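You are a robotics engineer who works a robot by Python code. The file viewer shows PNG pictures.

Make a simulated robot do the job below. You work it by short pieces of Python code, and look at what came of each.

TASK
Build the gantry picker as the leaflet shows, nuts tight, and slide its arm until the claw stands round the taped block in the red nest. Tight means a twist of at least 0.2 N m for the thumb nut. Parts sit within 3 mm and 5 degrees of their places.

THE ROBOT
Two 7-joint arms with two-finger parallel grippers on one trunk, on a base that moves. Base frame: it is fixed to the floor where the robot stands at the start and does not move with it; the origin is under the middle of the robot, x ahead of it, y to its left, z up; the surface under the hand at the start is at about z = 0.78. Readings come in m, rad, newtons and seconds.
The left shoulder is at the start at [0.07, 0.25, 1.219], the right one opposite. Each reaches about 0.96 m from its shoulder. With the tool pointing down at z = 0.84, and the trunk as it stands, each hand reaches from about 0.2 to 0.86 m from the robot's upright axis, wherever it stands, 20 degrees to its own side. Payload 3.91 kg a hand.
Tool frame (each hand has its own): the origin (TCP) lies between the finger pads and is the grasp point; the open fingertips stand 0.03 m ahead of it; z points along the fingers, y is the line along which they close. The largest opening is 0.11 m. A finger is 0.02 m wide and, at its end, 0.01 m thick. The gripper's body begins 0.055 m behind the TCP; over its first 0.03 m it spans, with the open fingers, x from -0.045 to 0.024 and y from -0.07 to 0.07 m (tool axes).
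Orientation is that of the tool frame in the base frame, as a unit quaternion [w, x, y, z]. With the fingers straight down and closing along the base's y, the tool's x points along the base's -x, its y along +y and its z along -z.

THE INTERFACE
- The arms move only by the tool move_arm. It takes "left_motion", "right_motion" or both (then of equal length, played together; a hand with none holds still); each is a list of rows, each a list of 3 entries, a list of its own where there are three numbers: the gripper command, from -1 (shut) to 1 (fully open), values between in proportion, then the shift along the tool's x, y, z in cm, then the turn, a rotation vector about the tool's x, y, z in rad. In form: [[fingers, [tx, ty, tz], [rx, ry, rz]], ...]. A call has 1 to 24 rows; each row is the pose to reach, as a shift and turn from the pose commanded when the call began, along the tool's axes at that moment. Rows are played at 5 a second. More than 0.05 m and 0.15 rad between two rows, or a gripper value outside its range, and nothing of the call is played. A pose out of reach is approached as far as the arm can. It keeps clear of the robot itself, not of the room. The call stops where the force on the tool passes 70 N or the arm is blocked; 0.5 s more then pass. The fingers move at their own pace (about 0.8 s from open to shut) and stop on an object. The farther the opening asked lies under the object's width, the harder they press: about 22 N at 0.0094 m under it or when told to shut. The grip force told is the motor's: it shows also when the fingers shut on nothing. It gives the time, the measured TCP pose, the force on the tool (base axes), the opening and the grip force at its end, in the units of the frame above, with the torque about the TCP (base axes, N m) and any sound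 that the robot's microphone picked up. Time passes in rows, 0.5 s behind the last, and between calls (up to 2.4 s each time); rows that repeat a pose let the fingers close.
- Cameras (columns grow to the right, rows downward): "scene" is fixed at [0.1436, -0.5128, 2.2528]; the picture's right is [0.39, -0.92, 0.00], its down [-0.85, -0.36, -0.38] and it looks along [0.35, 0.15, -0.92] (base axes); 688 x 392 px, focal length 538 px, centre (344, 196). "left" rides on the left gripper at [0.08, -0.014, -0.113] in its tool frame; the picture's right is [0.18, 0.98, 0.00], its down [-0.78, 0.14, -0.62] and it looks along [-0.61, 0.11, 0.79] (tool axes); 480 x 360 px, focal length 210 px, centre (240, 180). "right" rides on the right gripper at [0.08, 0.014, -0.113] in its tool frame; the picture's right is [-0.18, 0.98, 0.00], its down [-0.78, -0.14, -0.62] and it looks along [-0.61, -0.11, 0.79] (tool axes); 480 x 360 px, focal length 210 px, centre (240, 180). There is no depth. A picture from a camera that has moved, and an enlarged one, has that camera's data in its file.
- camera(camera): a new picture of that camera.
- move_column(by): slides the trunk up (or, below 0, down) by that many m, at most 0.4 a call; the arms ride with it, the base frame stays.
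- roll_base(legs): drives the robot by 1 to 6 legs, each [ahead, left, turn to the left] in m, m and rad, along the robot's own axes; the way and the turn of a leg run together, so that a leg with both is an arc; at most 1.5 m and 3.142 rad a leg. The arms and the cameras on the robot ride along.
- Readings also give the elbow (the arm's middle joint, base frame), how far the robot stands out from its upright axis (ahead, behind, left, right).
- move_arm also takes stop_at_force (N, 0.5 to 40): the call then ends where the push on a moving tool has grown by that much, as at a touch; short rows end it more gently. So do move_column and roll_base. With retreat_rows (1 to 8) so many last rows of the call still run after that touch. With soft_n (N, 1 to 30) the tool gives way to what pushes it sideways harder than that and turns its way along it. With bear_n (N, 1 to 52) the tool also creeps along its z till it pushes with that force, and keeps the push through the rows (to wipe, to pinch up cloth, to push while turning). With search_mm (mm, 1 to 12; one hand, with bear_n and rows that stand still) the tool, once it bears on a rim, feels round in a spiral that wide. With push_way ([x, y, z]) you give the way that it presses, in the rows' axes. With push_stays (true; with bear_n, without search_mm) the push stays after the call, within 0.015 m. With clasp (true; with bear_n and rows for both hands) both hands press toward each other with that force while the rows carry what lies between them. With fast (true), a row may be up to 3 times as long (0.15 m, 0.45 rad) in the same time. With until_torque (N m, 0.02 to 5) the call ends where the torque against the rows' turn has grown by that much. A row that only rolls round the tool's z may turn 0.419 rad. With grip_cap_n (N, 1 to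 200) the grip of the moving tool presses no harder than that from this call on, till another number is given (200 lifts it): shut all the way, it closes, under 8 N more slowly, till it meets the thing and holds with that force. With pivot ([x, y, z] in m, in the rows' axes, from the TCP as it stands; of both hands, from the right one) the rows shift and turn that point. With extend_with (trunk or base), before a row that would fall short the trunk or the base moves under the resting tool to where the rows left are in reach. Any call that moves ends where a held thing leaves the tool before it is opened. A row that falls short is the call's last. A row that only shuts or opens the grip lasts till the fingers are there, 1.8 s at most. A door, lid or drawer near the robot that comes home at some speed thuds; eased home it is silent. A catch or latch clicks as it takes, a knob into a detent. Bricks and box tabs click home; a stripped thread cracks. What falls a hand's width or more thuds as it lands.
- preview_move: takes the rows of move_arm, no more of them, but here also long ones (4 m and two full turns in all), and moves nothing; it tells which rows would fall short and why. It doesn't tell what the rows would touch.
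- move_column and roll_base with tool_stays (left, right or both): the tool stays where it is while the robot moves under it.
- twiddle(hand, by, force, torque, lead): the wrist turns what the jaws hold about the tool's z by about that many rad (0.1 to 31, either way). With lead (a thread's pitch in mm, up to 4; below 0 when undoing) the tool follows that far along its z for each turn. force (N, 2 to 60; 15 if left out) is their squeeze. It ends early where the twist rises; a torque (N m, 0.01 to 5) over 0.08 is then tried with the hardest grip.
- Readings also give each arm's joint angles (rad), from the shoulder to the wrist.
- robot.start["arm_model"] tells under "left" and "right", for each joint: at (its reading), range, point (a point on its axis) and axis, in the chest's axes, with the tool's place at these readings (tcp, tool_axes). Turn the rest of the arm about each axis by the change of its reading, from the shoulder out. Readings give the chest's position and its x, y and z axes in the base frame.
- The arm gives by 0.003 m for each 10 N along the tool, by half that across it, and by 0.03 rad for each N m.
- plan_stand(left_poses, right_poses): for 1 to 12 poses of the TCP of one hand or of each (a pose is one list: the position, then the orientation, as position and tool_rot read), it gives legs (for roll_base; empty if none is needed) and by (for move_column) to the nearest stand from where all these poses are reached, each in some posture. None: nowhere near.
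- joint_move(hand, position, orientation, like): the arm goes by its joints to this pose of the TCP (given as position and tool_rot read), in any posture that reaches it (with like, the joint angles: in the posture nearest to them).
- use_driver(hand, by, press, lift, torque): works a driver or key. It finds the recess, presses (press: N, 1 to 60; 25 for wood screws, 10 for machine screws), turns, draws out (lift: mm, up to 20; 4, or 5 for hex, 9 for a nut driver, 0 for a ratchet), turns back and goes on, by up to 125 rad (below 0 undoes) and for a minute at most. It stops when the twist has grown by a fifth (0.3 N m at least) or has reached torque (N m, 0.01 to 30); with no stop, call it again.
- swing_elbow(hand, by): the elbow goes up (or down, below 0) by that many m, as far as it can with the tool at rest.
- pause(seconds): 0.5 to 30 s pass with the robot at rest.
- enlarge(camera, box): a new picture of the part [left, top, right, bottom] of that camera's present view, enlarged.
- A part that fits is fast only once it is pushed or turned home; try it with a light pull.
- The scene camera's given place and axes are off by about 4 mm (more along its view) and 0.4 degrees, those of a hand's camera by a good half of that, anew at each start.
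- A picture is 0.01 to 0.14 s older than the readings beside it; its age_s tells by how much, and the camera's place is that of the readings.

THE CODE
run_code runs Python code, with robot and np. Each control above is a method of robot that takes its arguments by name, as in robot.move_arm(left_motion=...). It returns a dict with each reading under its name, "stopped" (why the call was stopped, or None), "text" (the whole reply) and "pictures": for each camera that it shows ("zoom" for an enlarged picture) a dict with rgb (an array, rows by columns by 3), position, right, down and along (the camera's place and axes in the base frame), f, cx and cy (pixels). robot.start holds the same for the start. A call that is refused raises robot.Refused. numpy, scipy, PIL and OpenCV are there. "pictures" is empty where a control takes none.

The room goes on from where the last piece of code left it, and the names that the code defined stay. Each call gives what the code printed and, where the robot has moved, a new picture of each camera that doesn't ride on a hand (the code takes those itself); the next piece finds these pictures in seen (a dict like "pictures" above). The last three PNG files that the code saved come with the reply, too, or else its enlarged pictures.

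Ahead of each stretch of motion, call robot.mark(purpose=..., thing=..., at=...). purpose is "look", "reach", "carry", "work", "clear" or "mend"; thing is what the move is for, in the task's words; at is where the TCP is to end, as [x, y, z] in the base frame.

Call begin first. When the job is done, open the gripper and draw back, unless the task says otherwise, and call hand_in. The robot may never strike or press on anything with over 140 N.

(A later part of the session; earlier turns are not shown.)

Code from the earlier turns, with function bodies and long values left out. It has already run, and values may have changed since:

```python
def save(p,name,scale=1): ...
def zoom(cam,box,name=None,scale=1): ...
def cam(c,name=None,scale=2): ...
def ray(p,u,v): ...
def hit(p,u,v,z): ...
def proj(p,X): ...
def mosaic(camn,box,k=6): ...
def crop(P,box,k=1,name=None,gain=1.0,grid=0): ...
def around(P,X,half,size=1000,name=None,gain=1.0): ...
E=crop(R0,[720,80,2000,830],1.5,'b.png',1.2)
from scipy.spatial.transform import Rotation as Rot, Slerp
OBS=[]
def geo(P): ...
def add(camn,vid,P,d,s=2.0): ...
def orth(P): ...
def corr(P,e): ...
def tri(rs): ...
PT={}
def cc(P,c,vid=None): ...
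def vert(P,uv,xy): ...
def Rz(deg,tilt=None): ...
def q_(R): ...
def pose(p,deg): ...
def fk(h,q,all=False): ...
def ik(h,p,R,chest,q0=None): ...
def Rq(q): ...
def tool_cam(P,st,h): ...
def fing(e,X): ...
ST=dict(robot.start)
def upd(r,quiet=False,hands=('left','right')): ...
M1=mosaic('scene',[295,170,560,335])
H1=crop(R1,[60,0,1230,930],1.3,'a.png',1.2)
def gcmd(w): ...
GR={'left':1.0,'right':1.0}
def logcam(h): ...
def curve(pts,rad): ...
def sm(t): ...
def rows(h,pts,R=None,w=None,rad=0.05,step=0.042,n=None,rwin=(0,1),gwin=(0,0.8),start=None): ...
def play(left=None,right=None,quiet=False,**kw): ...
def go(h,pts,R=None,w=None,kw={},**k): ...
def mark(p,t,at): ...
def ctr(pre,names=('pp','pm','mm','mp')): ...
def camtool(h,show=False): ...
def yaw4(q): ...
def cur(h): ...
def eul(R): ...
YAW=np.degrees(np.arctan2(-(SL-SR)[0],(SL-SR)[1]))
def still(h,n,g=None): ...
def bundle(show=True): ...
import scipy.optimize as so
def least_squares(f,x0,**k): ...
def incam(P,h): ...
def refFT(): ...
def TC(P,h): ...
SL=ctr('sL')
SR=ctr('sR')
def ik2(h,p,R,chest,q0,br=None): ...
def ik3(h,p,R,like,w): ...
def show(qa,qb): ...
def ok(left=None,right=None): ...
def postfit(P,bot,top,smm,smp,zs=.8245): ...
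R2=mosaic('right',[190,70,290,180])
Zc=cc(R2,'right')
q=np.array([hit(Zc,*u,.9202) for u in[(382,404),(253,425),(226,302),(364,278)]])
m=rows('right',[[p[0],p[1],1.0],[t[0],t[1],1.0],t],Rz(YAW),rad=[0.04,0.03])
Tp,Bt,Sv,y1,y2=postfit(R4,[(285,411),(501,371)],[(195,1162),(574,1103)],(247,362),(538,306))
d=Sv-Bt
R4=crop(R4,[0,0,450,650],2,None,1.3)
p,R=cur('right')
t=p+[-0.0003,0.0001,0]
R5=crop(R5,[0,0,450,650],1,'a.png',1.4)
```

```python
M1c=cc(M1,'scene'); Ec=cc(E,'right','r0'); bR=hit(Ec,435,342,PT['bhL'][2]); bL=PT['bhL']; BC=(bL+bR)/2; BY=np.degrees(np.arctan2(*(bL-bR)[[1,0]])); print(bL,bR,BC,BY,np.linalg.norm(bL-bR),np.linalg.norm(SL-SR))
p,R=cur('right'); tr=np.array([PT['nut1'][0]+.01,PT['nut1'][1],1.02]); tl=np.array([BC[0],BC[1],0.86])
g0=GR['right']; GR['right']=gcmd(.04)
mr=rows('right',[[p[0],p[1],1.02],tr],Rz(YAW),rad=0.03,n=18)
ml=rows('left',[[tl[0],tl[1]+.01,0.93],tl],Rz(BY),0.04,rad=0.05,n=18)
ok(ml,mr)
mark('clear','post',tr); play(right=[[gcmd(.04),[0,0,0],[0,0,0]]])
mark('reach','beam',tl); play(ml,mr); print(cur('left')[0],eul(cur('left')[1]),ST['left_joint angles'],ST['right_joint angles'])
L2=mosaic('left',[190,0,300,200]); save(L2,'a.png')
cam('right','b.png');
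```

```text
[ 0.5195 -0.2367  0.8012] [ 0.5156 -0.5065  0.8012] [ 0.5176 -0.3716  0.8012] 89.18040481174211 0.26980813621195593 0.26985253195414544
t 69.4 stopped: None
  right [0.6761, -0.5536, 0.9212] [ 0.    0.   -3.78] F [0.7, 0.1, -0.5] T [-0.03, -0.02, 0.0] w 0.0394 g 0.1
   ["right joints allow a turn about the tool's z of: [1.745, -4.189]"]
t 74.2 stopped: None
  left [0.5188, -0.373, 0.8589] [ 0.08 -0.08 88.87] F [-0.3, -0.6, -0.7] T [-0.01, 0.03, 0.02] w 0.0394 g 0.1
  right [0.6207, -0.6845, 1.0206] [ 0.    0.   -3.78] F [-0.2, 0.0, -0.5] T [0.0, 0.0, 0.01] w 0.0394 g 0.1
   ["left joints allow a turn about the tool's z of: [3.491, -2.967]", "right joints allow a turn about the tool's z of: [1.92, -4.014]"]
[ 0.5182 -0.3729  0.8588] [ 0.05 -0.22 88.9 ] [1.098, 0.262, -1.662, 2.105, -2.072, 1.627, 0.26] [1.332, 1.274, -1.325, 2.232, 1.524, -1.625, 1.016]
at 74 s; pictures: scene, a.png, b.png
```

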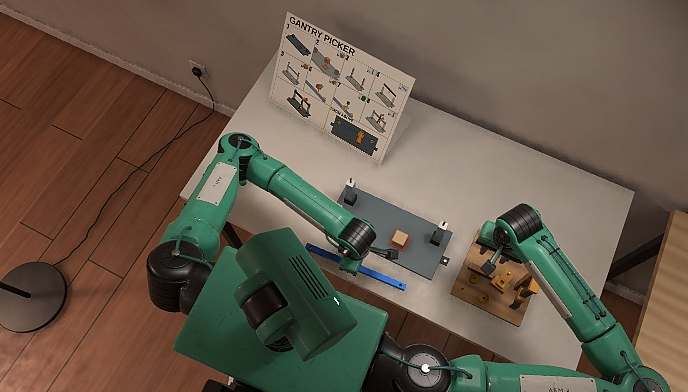

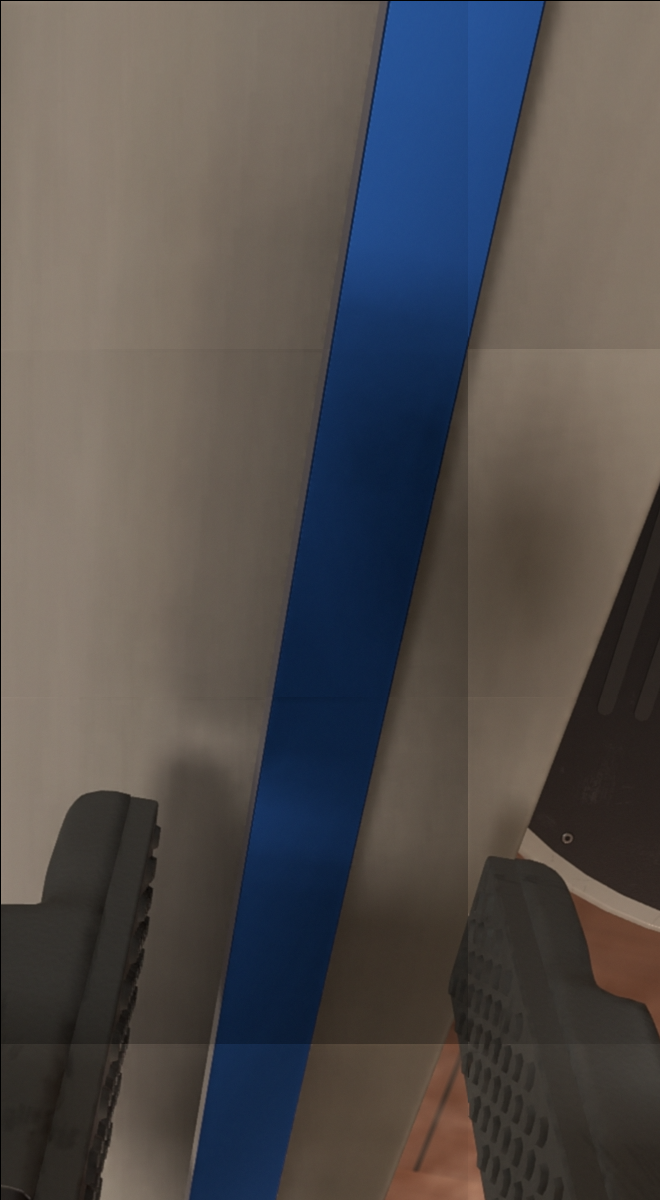

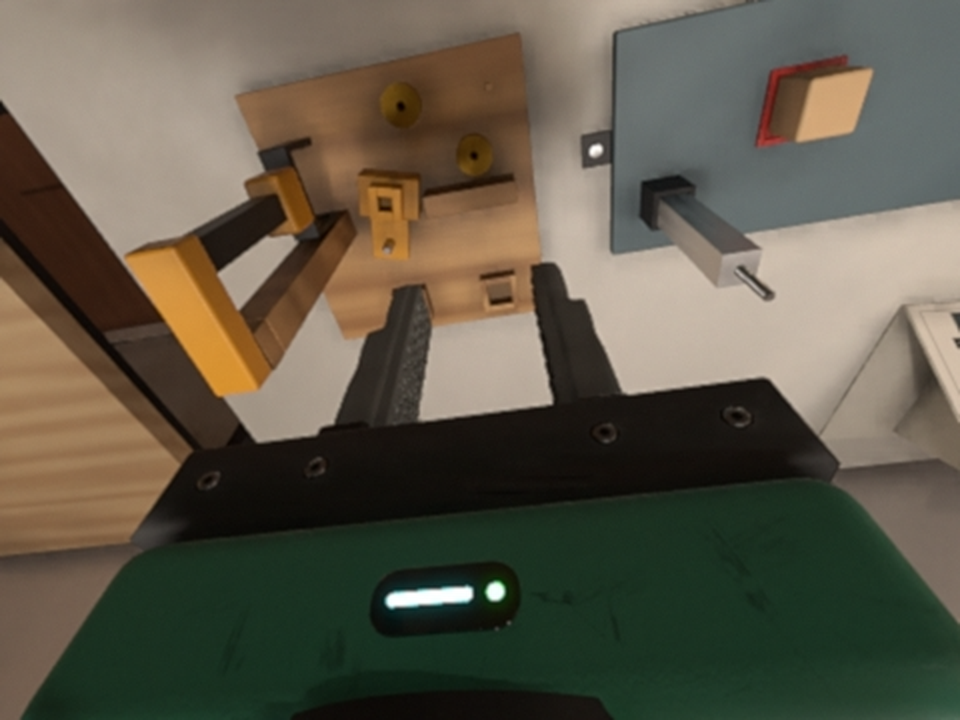

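```python
Zc=cc(L2,'left'); q=np.array([hit(Zc,*u,.8012) for u in[(388,2),(546,2),(190,1198),(277,1198)]]); a_=q[:2].mean(0); b_=q[2:].mean(0); print(q,np.degrees(np.arctan2(*(b_-a_)[[1,0]])))
t=a_+(b_-a_)*(BC[1]-a_[1])/(b_-a_)[1]; t[2]=0.8145; print(t)
mark('reach','beam',t)
m=rows('left',[t],Rz(BY),0.028,step=0.017,rwin=(0,.6),gwin=(0,1)); m+=[m[-1],[gcmd(0.021)]+m[-1][1:],[gcmd(0.002)]+m[-1][1:]]; ok(m)
play(m); print(cur('left')[0],eul(cur('left')[1])); GB=cur('left')
R6=mosaic('right',[55,30,400,205]); M2=mosaic('scene',[330,168,460,255])
J1=crop(R6,[1540,320,2040,760],2,'a.png',1.2); J2=crop(M2,[40,20,740,500],2,'b.png',1.3); J3=crop(R6,[20,30,1260,1030],1.2,'c.png',1.2)
```

```text
[[ 0.5246 -0.461   0.8012]
 [ 0.5087 -0.4636  0.8012]
 [ 0.5269 -0.2907  0.8012]
 [ 0.5111 -0.2933  0.8012]] 89.21011675299724
[ 0.5179 -0.3716  0.8145]
t 76.4 stopped: None
  left [0.518, -0.3725, 0.8141] [-0.08  0.24 89.35] F [0.0, -0.1, 1.5] T [0.03, -0.02, 0.01] w 0.0155 g 22.1
   ["left joints allow a turn about the tool's z of: [3.491, -3.142]"]
[ 0.5185 -0.3734  0.8137] [ 0.02  0.2  89.41]
at 76 s; pictures: scene, a.png, b.png, c.png
```

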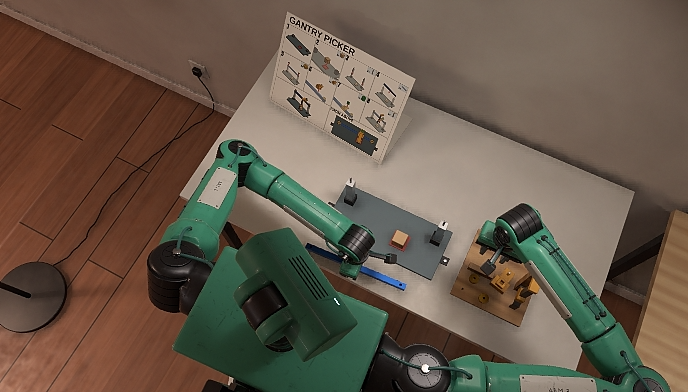

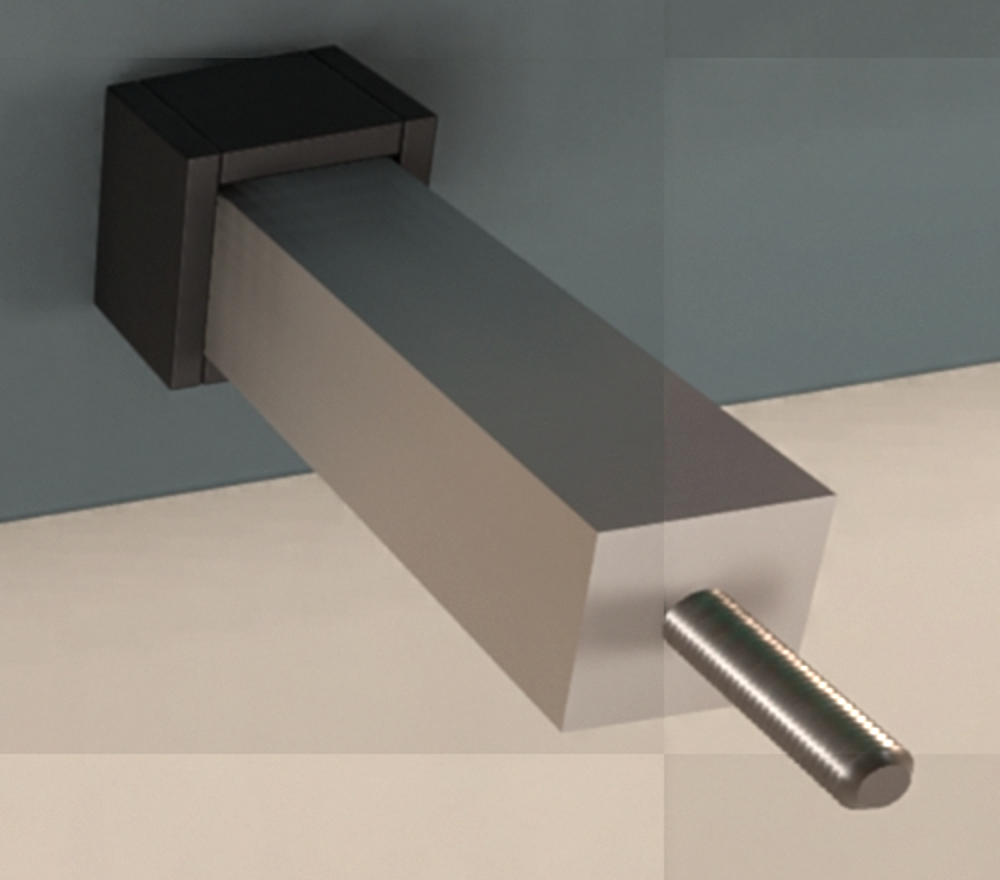

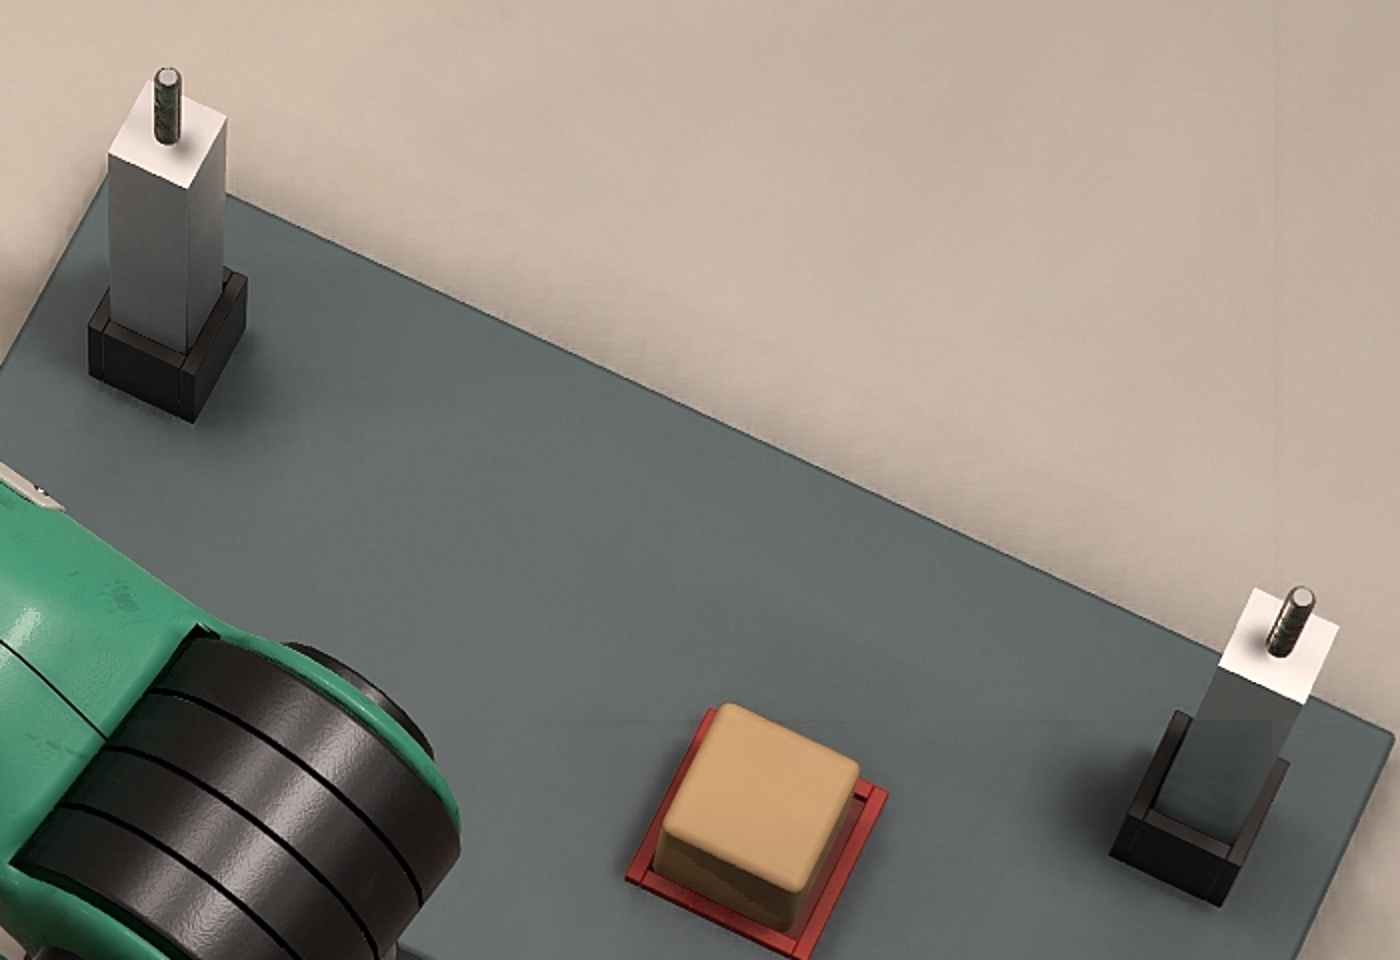

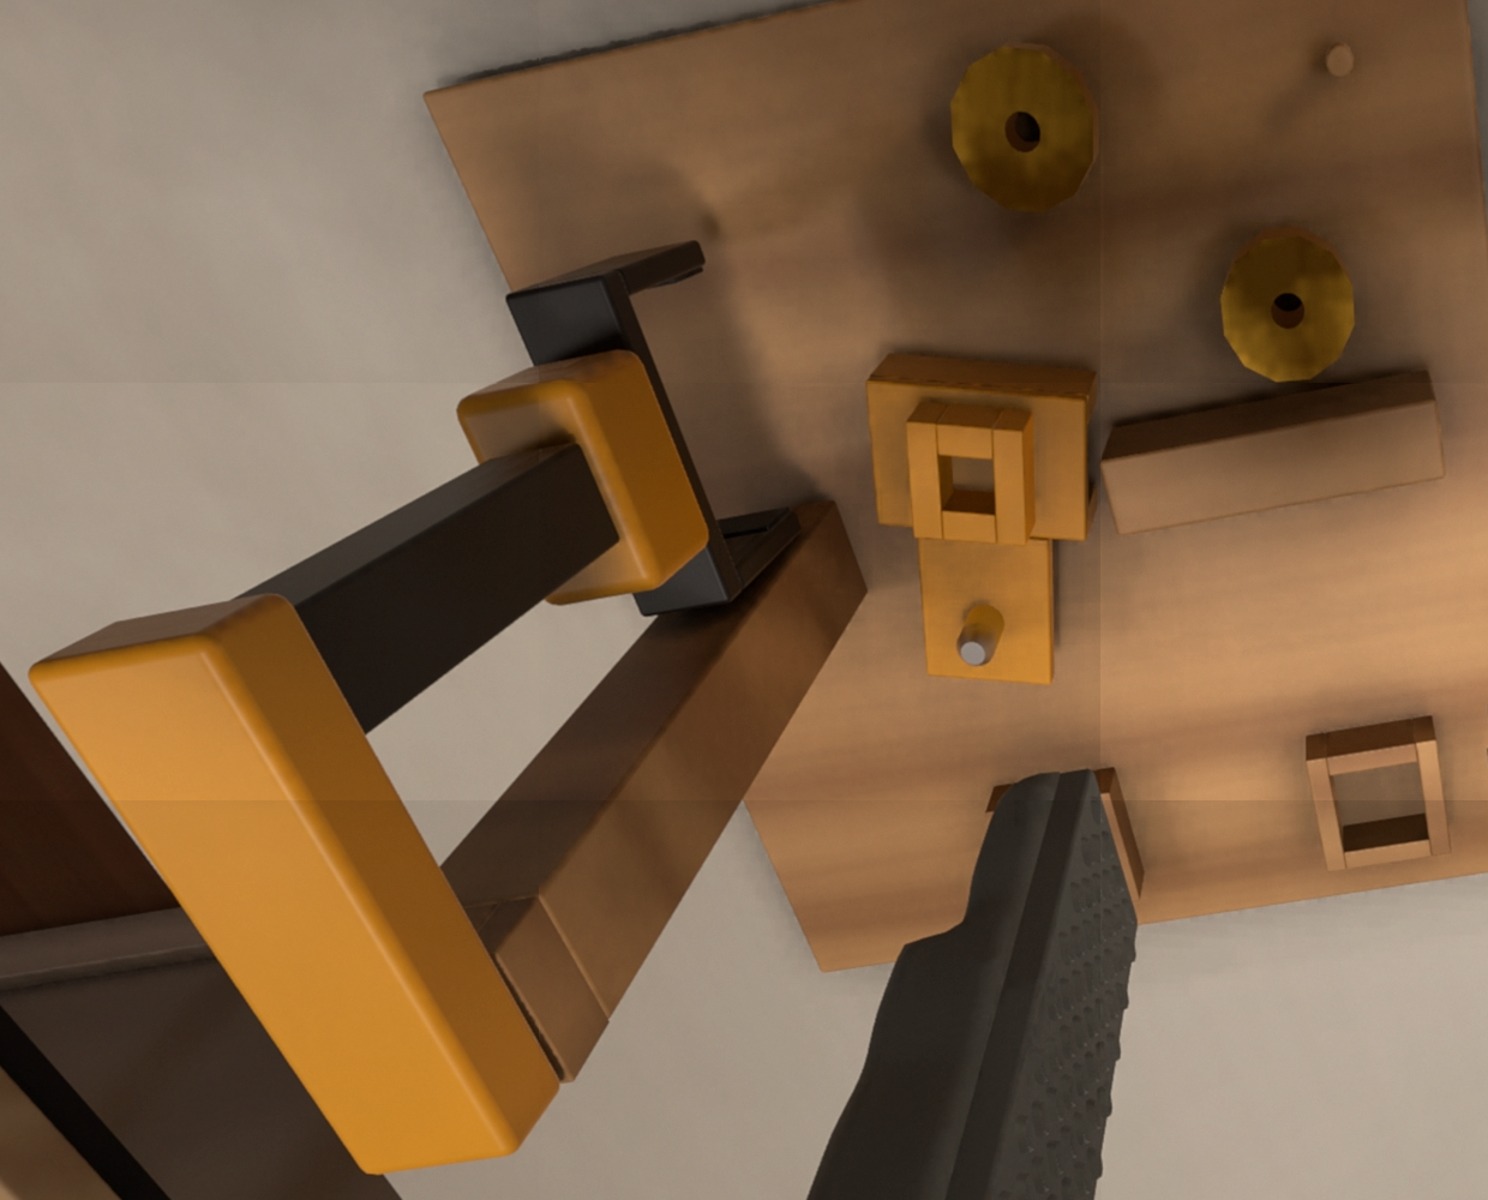

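```python
add('right','r6',J1,dict(sRmm=(188,159),sRmp=(438,116),sRpm=(171,390),sRbmm=(107,87),sRbmp=(336,45),qRmm=(597,533),qRmp=(836,494),qRpm=(561,731),stR=(884,786)))
add('scene','s',J2,dict(qRpp=(1253,588),qRpm=(1339,627),qRmm=(1304,705),qRmp=(1219,665),stR=(1303,597),qLpm=(228,118),qLmm=(188,189),qLmp=(108,153),stL=(168,77)))
add('right','r6',J3,dict(nut2=(1022,131),nut1=(1287,311),cmm=(938,454),cmp=(993,458),cpp=(996,515),cpm=(942,511),cpin=(972,652),ctpp=(1051,685),ctpm=(928,676),tmm=(423,95),tpm=(823,972),wmm=(1101,461),wpm=(1119,533)))
add('right','r6',J3,dict(amm=(24,671),amp=(210,640),app=(510,1158),apm=(364,1178)),5)
refFT(); bundle(['q','st','nut','c','a','sRm'])
J2c=cc(J2,'scene'); zq=np.mean([PT[n][2] for n in('qRmm','qRmp','qRpm')]); zst=PT['stR'][2]
STR=PT['stR']; STL=hit(J2c,168,77,zst); SL=ctr('sL'); SR=ctr('sR')
print(zq,STL,SL,STR,SR,np.linalg.norm(STL-STR),(hit(J2c,228,118,zq)+hit(J2c,108,153,zq))/2)
SY=np.degrees(np.arctan2(*(STL-STR)[[1,0]])); SC=(STL+STR)/2
p,R=cur('left'); Rt=Rot.from_euler('z',SY-BY,degrees=True)*R
t=np.array([SC[0],SC[1]+(p[1]-BC[1]),zst+0.008+(p[2]-0.781)]); print(t,SY)
m=rows('left',[[p[0]+.01,p[1],1.015],[t[0],t[1],1.015],t],Rt,rad=[0.07,0.025],rwin=(0.1,.9)); ok(m)
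mark('carry','beam',t); play(m); print(cur('left')[0],eul(cur('left')[1]))
def beamviews():
    global VL,VR,VH
    VL=crop(zoom('scene',[300,150,414.67,215.33]),[230,70,410,250],5,'a.png',1.4)
    VR=crop(zoom('scene',[390,190,504.67,255.33]),[230,85,410,265],5,'b.png',1.4)
    logcam('right'); VH=crop(mosaic('right',[340,100,460,190]),[0,0,720,540],1.5,'c.png',1.2)
beamviews()
```

```text
scene [-0.0013 -0.0044  0.0038  0.0003 -0.0083  0.0049]
left [-0.0011 -0.0012  0.0013  0.0017 -0.0003  0.0004]
right [0.0008 0.0012 0.002  0.0058 0.0013 0.0004]
amm [ 0.5752 -0.8118  0.9848] 11.1
amp [ 0.5769 -0.7904  0.9848] 8.5
apm [ 0.6446 -0.8175  0.9852] 11.4
app [ 0.6462 -0.7965  0.9852] 12.8
cmm [ 0.6136 -0.7573  0.8276] 1.4
cmp [ 0.6169 -0.7473  0.827 ] 0.7
cpin [ 0.6532 -0.7657  0.8277] 1.8
cpm [ 0.6241 -0.7611  0.8274] 0.9
cpp [ 0.6276 -0.751   0.8269] 0.7
ctpm [ 0.6612 -0.7827  0.8125] 1.2
ctpp [ 0.6701 -0.7566  0.8131] 0.8
nut1 [ 0.6095 -0.6857  0.8064] 0.7
nut2 [ 0.5677 -0.7257  0.8066] 0.7
qRmm [ 0.6654 -0.5631  0.9228] 0.9
qRmp [ 0.6668 -0.5431  0.9227] 0.2
qRpm [ 0.6854 -0.5644  0.9226] 0.7
sRmm [ 0.6607 -0.5666  0.8246] 1.9
sRmp [ 0.6627 -0.5382  0.8248] 1.0
stR [ 0.6761 -0.5538  0.9538] 0.3
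rms 1.8680997275800402 bad [('r1', 'app', array([-13.,  -2.])), ('r6', 'app', array([13., -9.]))]
0.9227191360718203 [ 0.6951 -0.284   0.9538] [ 0.6953 -0.2843  0.8247] [ 0.6761 -0.5538  0.9538] [ 0.6758 -0.5534  0.8247] 0.27044626460814913 [ 0.6949 -0.2842  0.9227]
[ 0.6856 -0.4207  0.9945] 85.96226031774354
t 79.4 stopped: None
  left [0.6846, -0.4194, 0.9963] [-0.41  0.07 86.51] F [0.1, -0.3, -0.9] T [0.0, -0.02, 0.01] w 0.0155 g 22.0
   ["left joints allow a turn about the tool's z of: [2.793, -3.142]"]
[ 0.6861 -0.4203  0.9956] [-0.39  0.19 86.45]
at 79 s; pictures: scene, a.png, b.png, c.png
```

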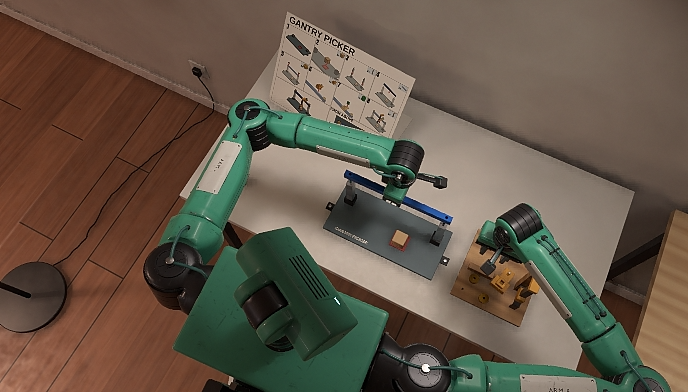

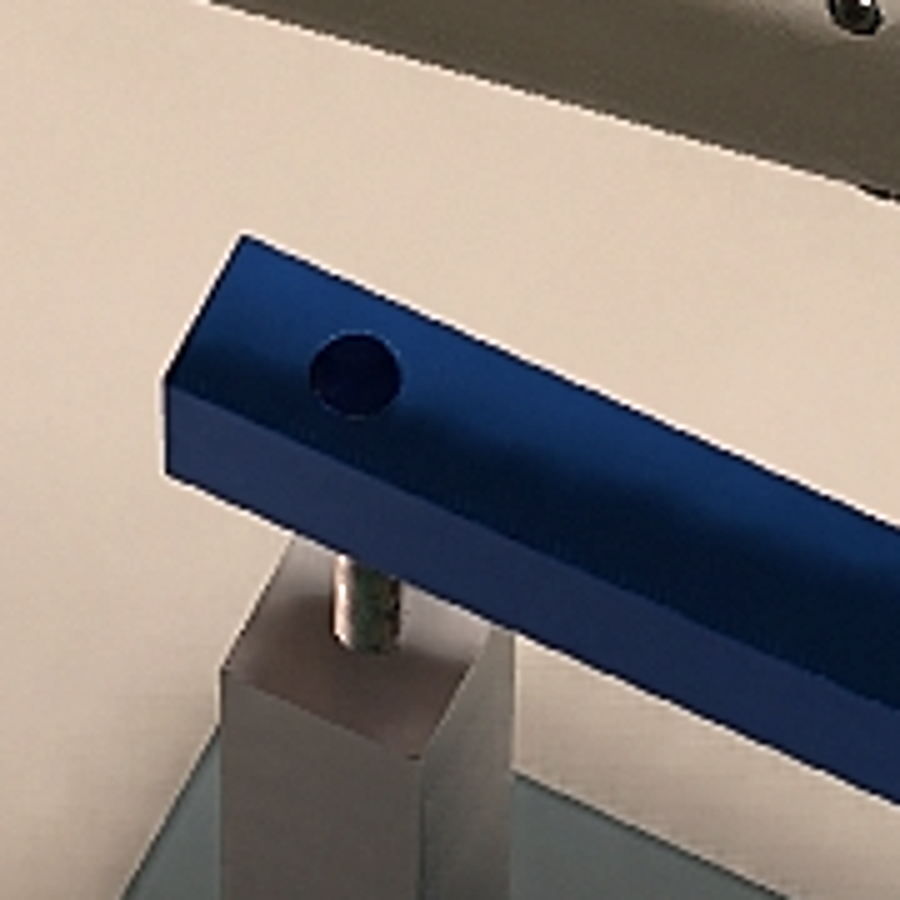

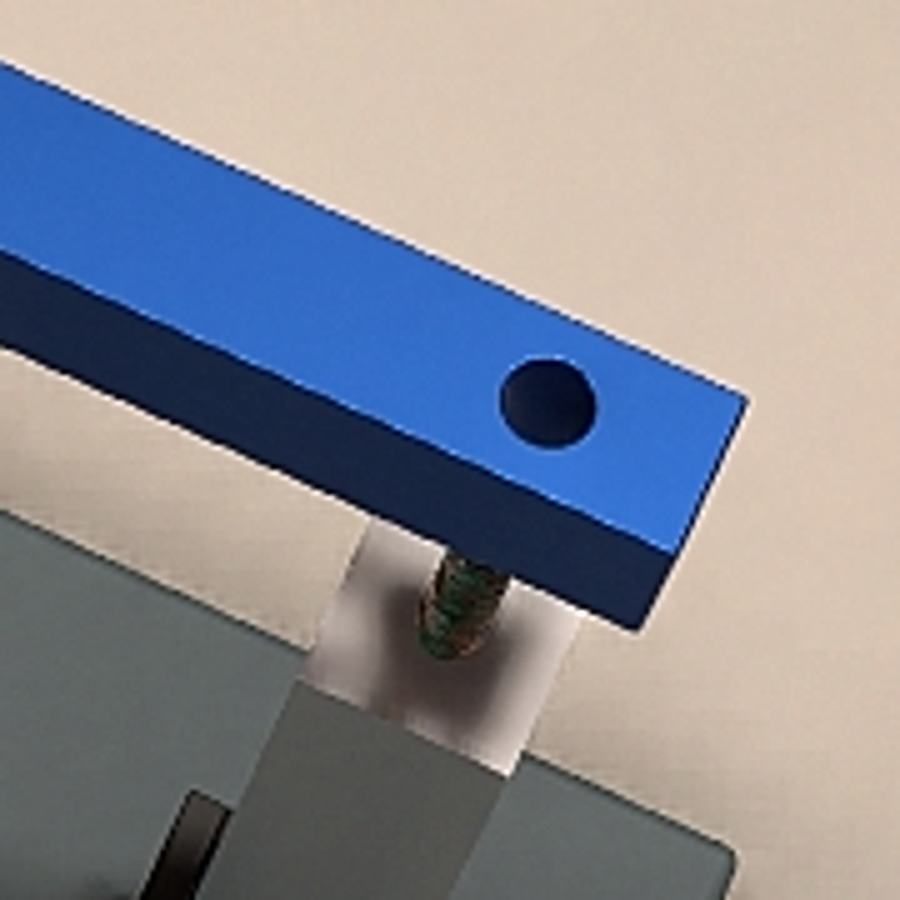

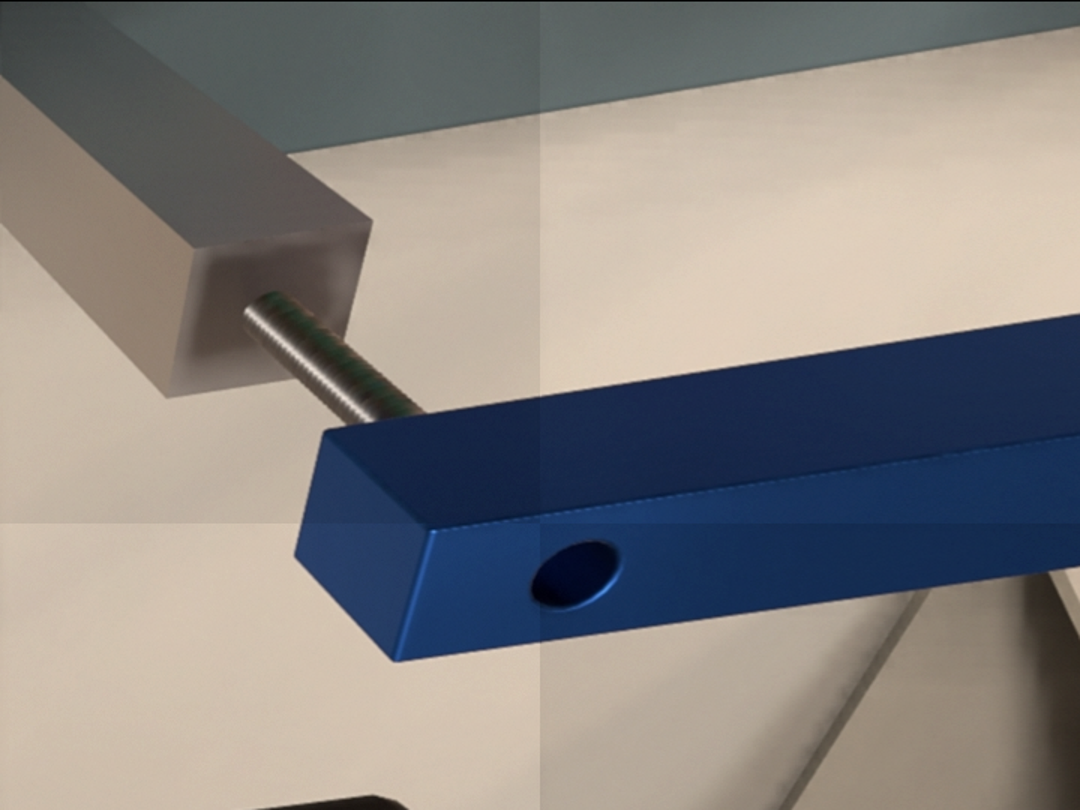

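```python
OBS[:]=[o for o in OBS if o[3] not in('amm','amp','app','apm')]; ARM0={n:PT[n].copy() for n in('amm','amp','app','apm')}
def anchor(P,h,d):
    Q=cc(P,h); X=np.array([PT[n] for n in d]); U=np.array(list(d.values()),float)
    def f(s):
        Q2=dict(Q); Q2['position']=Q['position']+s; return np.r_[(proj(Q2,X)-U).ravel()/1.5,s/.0008]
    s=so.least_squares(f,np.zeros(3),x_scale=.001).x; Q['position']=Q['position']+s; print('anchor shift',s); return Q
def beamfit(uL,uR,uH,anch):
    Hc=anchor(VH,'right',anch); hR=tri([ray(Hc,*uH),ray(cc(VR,'scene'),*uR)]); print('res',proj(Hc,hR)-uH)
    p,R=cur('left'); dirn=(R*GB[1].inv()).apply(bL-bR)
    hL=hit(cc(VL,'scene'),*uL,hR[2]+dirn[2]); print('hR',hR,'hL',hL,'hL kin',hR+dirn,'len',np.linalg.norm(hL-hR),'z kin',p[2]-GB[0][2]+BC[2])
    print('dR',STR-hR,'dL',STL-hL); return hL,hR
hL,hR=beamfit((356,375),(548,403),(577,574),dict(qRmm=(194,249),qRmp=(373,220),qRpm=(167,398)))
print(proj(cc(VR,'scene'),[PT['qRmm'],PT['qRmp']]),proj(cc(VL,'scene'),hit(J2c,188,189,zq)))
```

```text
anchor shift [ 0.0006 -0.0006 -0.    ]
res [ 1.3932 -2.858 ]
hR [ 0.6752 -0.5531  0.9815] hL [ 0.6925 -0.2838  0.9815] hL kin [ 0.693  -0.2839  0.9815] len 0.2698529729806748 z kin 0.9830719687739394
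dR [ 0.0009 -0.0007 -0.0276] dL [ 0.0026 -0.0002 -0.0277]
[[511.5155 775.399 ]
 [297.6798 677.1246]] [419.4304 763.0745]
at 79 s; pictures: none, as the robot has not moved
```

```python
p,R=cur('left'); t=p+[0.0016,-0.0005,-0.0055]
mark('carry','beam',[t[0],t[1],0.956]); go('left',[t],Rot.from_euler('z',-0.32,degrees=True)*R,n=3); print(cur('left')[0],eul(cur('left')[1]))
beamviews()
```

```text
t 80.3 stopped: None
  left [0.6855, -0.4192, 0.9907] [-0.33  0.15 86.03] F [0.2, -0.9, -1.3] T [0.0, 0.03, 0.02] w 0.0155 g 21.7
   ["left joints allow a turn about the tool's z of: [2.793, -3.142]"]
[ 0.688  -0.4195  0.9885] [-0.35  0.08 85.98]
at 80 s; pictures: scene, a.png, b.png, c.png
```

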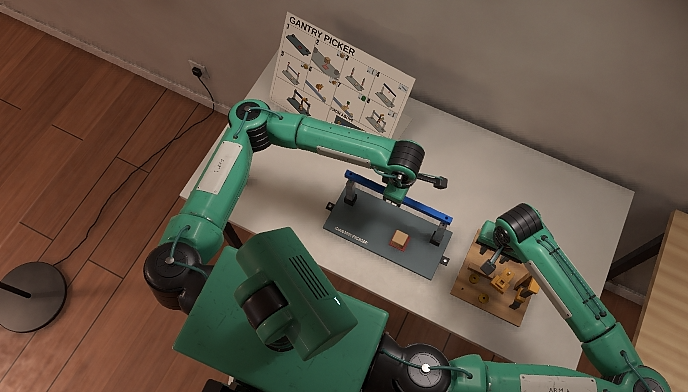

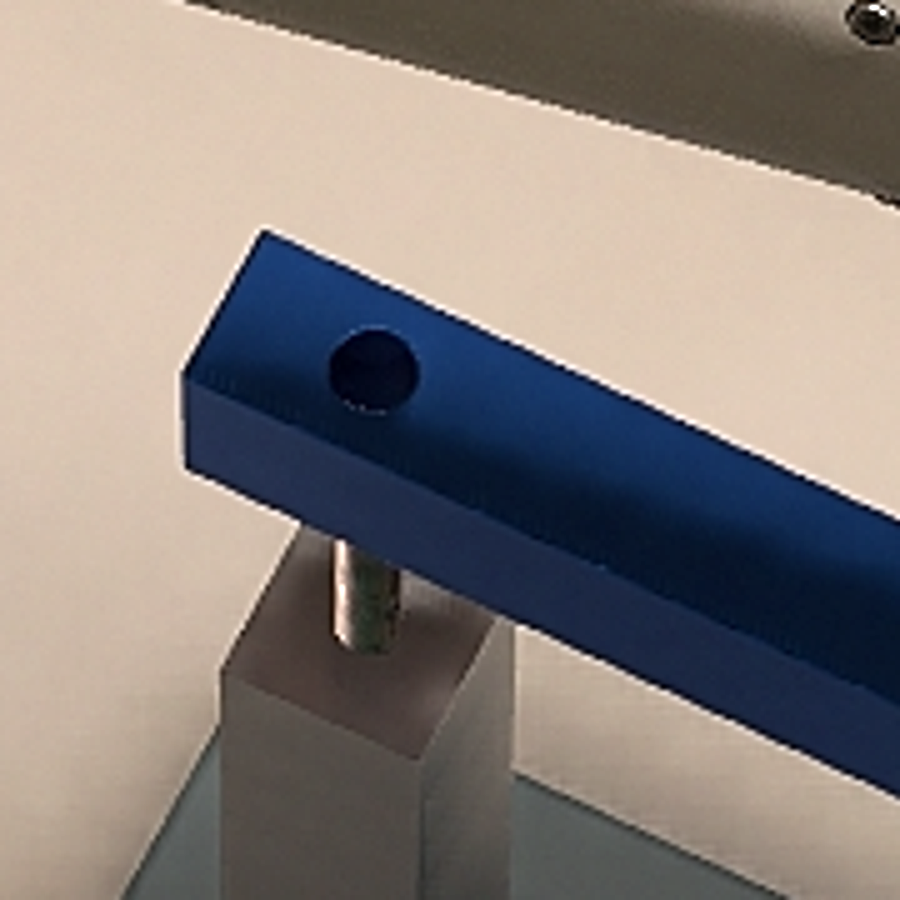

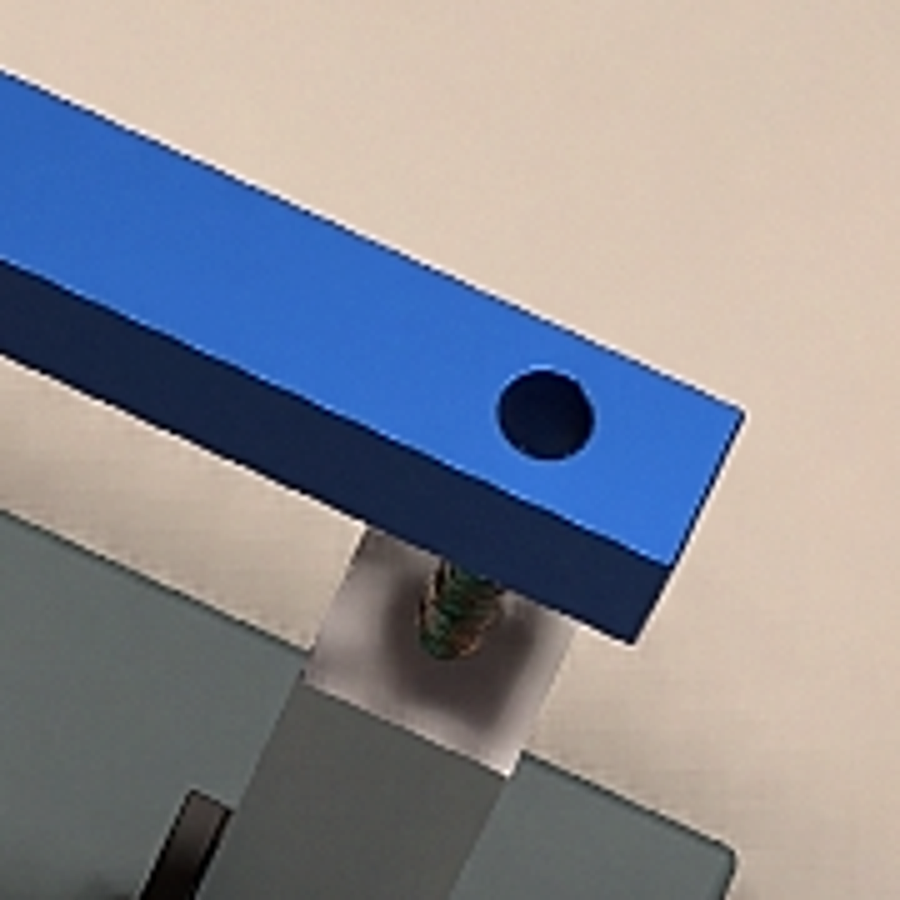

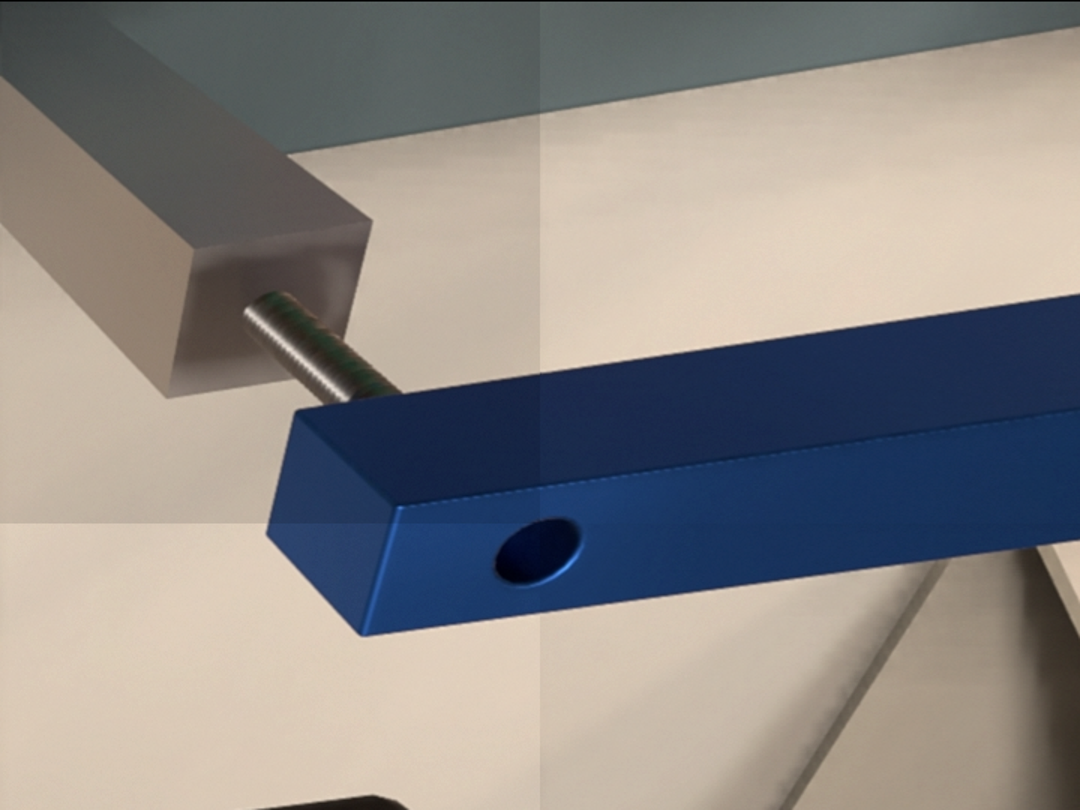

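```python
hL,hR=beamfit((374,370),(546,415),(539,551),dict(qRmm=(194,249),qRmp=(373,220),qRpm=(167,398)))
d=((STR-hR)+(STL-hL))/2
if max(np.abs((STR-hR)[:2]).max(),np.abs((STL-hL)[:2]).max())<0.0009:
    p,R=cur('left'); t=p+[d[0],d[1],0]
    go('left',[[t[0],t[1],p[2]-.0015],[t[0],t[1],0.952]],rad=0.001,step=0.004,kw=dict(stop_at_force=3)); print(cur('left')[0],eul(cur('left')[1]))
    save(crop(mosaic('scene',[330,160,465,250]),[0,0,810,540],1.5,None,1.3),'a.png')
```

```text
anchor shift [ 0.0007 -0.0007 -0.    ]
res [ 0.4785 -1.0153]
hR [ 0.6761 -0.5534  0.9762] hL [ 0.6956 -0.2842  0.9767] hL kin [ 0.6961 -0.2843  0.9767] len 0.2698786677132168 z kin 0.9759744184407217
dR [-0.     -0.0004 -0.0223] dL [-0.0005  0.0002 -0.0229]
t 83.3 stopped: stopped in row 13 (left hand): the force on the tool changed by as much as was asked; the commanded pose now lies on the row's line, as far along as the tool got
  left [0.6853, -0.4198, 0.9563] [-0.25  0.23 85.87] F [0.0, 0.2, 0.3] T [-0.05, 0.02, -0.01] w 0.0155 g 22.2
   ["left joints allow a turn about the tool's z of: [2.793, -3.316]", "stopped in row 13 (left hand): the force on the tool changed by as much as was asked; the commanded pose now lies on the row's line, as far along as the tool got"]
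[ 0.686  -0.4205  0.9557] [-0.29  0.28 85.94]
at 83 s; pictures: scene, a.png
```

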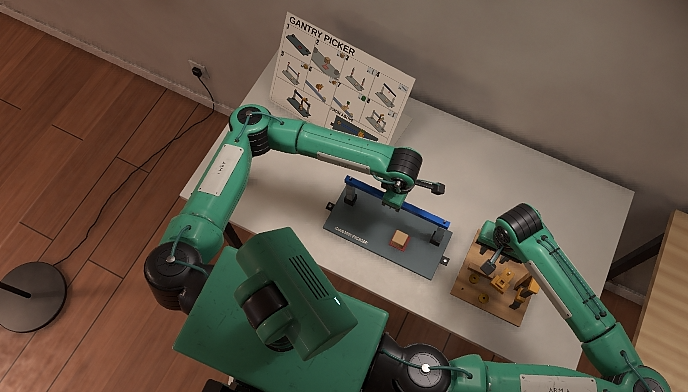

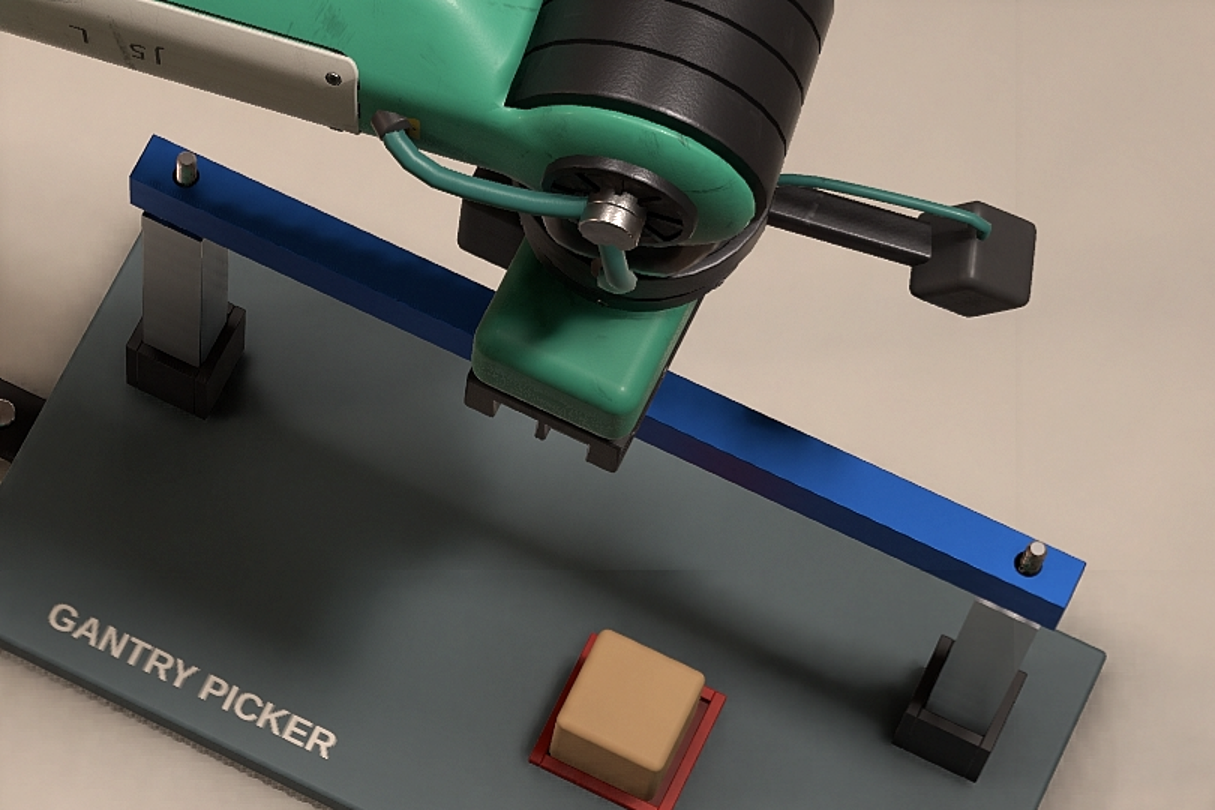

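```python
Hc=cc(H1,'right','r1')
def flats(P,uv,z):
    q=np.array([hit(P,*u,z) for u in uv]); c=q.mean(0); d=q-c; a=np.arctan2(d[:,1],d[:,0]); ph=np.degrees(np.angle(np.exp(12j*a).mean()))/12
    print('centre',c,'r',np.linalg.norm(d,axis=1).mean(),'vertex',ph,'flat normal',ph+15,ph-15); return c,ph
n1,ph1=flats(Hc,[(748,231),(785,231),(808,252),(812,291),(798,335),(767,370),(732,386),(698,386),(676,365),(670,326),(683,284),(711,248)],.8064)
n2,ph2=flats(Hc,[(585,4),(619,9),(640,38),(641,85),(623,131),(589,168),(552,185),(518,180),(497,151),(495,107),(513,59),(546,21)],.8066)
Y1=min((ph1+15+30*k for k in range(-3,3)),key=lambda a:abs(a+4)); print(Y1)
p,R=cur('left'); tl=np.array([PT['green'][0],PT['green'][1],0.90]); tr=np.array([PT['nut1'][0],PT['nut1'][1],0.858])
GR['left']=gcmd(.04)
ml=rows('left',[[p[0],p[1],1.035],[tl[0]+.01,tl[1]-.06,1.035],tl],Rz(5),0.044,rad=[0.05,0.08],n=20,rwin=(0.1,1))
mr=rows('right',[tr],Rz(Y1),0.042,n=20); ok(ml,mr)
mark('clear','beam',tl); play(left=[[gcmd(.04),[0,0,0],[0,0,0]]])
mark('reach','thumb nut',tr); play(ml,mr); print(cur('right')[0],eul(cur('right')[1]),ST['left_joint angles'],ST['right_joint angles'])
R2=mosaic('right',[150,60,310,170]); save(R2,'a.png'); print(proj(cc(R2,'right'),PT['nut1']))
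```

```text
centre [ 0.6095 -0.6856  0.8064] r 0.013828242560276281 vertex 3.779891493846074 flat normal 18.779891493846073 -11.220108506153926
centre [ 0.5676 -0.7258  0.8066] r 0.013589596815341382 vertex -3.4845862183455956 flat normal 11.515413781654404 -18.484586218345594
-11.220108506153927
t 83.9 stopped: None
  left [0.6844, -0.4189, 0.9559] [-0.17  0.16 86.03] F [-0.8, -0.8, -0.1] T [-0.01, 0.0, 0.02] w 0.0404 g 0.1
   ["left joints allow a turn about the tool's z of: [2.793, -3.316]"]
t 88.9 stopped: None
  left [0.6299, 0.0388, 0.9021] [0.24 0.22 5.04] F [0.5, -0.1, 0.1] T [0.0, 0.02, -0.01] w 0.0435 g 0.1
  right [0.6095, -0.6863, 0.8564] [ -0.46  -0.04 -11.25] F [0.7, 0.4, -0.6] T [0.03, 0.0, 0.02] w 0.0426 g 0.0
   ["left joints allow a turn about the tool's z of: [0.698, -5.236]", "right joints allow a turn about the tool's z of: [1.92, -4.189]"]
[ 0.6102 -0.6862  0.8567] [ -0.34   0.01 -11.25] [1.162, 1.314, -1.475, 2.103, -1.815, 1.372, -2.244] [1.063, 1.232, -1.503, 2.145, 1.19, -1.323, 1.154]
[541.2251 453.7847]
at 89 s; pictures: scene, a.png
```

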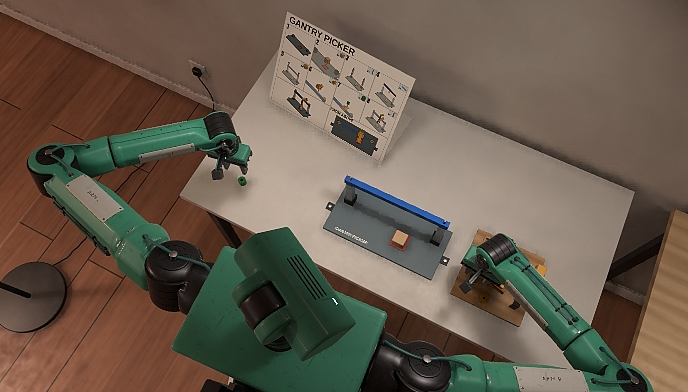

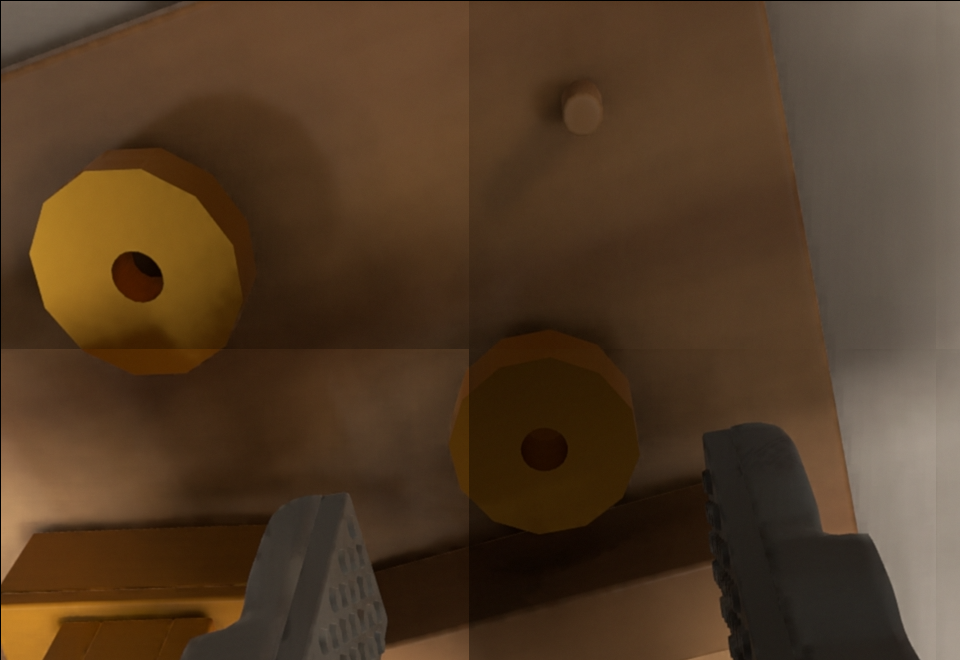

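```python
Zc=cc(R2,'right'); c=hit(Zc,544,449,.8064); v=hit(Zc,548,358,.8064); print(c,v,vert(Zc,(551,329),v), 'hole',np.linalg.norm(hit(Zc,521,449,.8064)-hit(Zc,568,449,.8064)))
v=hit(Zc,141,169,.8066); print(vert(Zc,(160,148),v))
t=np.array([c[0],c[1],0.8255]); mark('reach','thumb nut',t)
m=rows('right',[t],Rz(Y1),0.036,step=0.012,rwin=(0,.6),gwin=(0,1)); m+=[m[-1],[gcmd(0.031)]+m[-1][1:],[gcmd(0.012)]+m[-1][1:]]; ok(right=m)
play(right=m,grip_cap_n=16); print(cur('right')[0],eul(cur('right')[1])); GN=cur('right')
Z=crop(zoom('right',[200,110,280,170]),[0,0,480,360],2,'a.png',1.5)
```

```text
[ 0.609  -0.6851  0.8064] [ 0.5969 -0.6797  0.8064] [ 0.597  -0.6793  0.7958] hole 0.006587666355715063
[ 0.5563 -0.7174  0.7967]
t 91.2 stopped: None
  right [0.6097, -0.6843, 0.8256] [  0.11   0.01 -11.25] F [-0.2, -0.4, 0.2] T [-0.02, 0.01, -0.02] w 0.0256 g 13.6
   ["right joints allow a turn about the tool's z of: [1.92, -4.189]"]
[ 0.6093 -0.6845  0.826 ] [  0.03   0.01 -11.23]
at 91 s; pictures: scene, a.png
```

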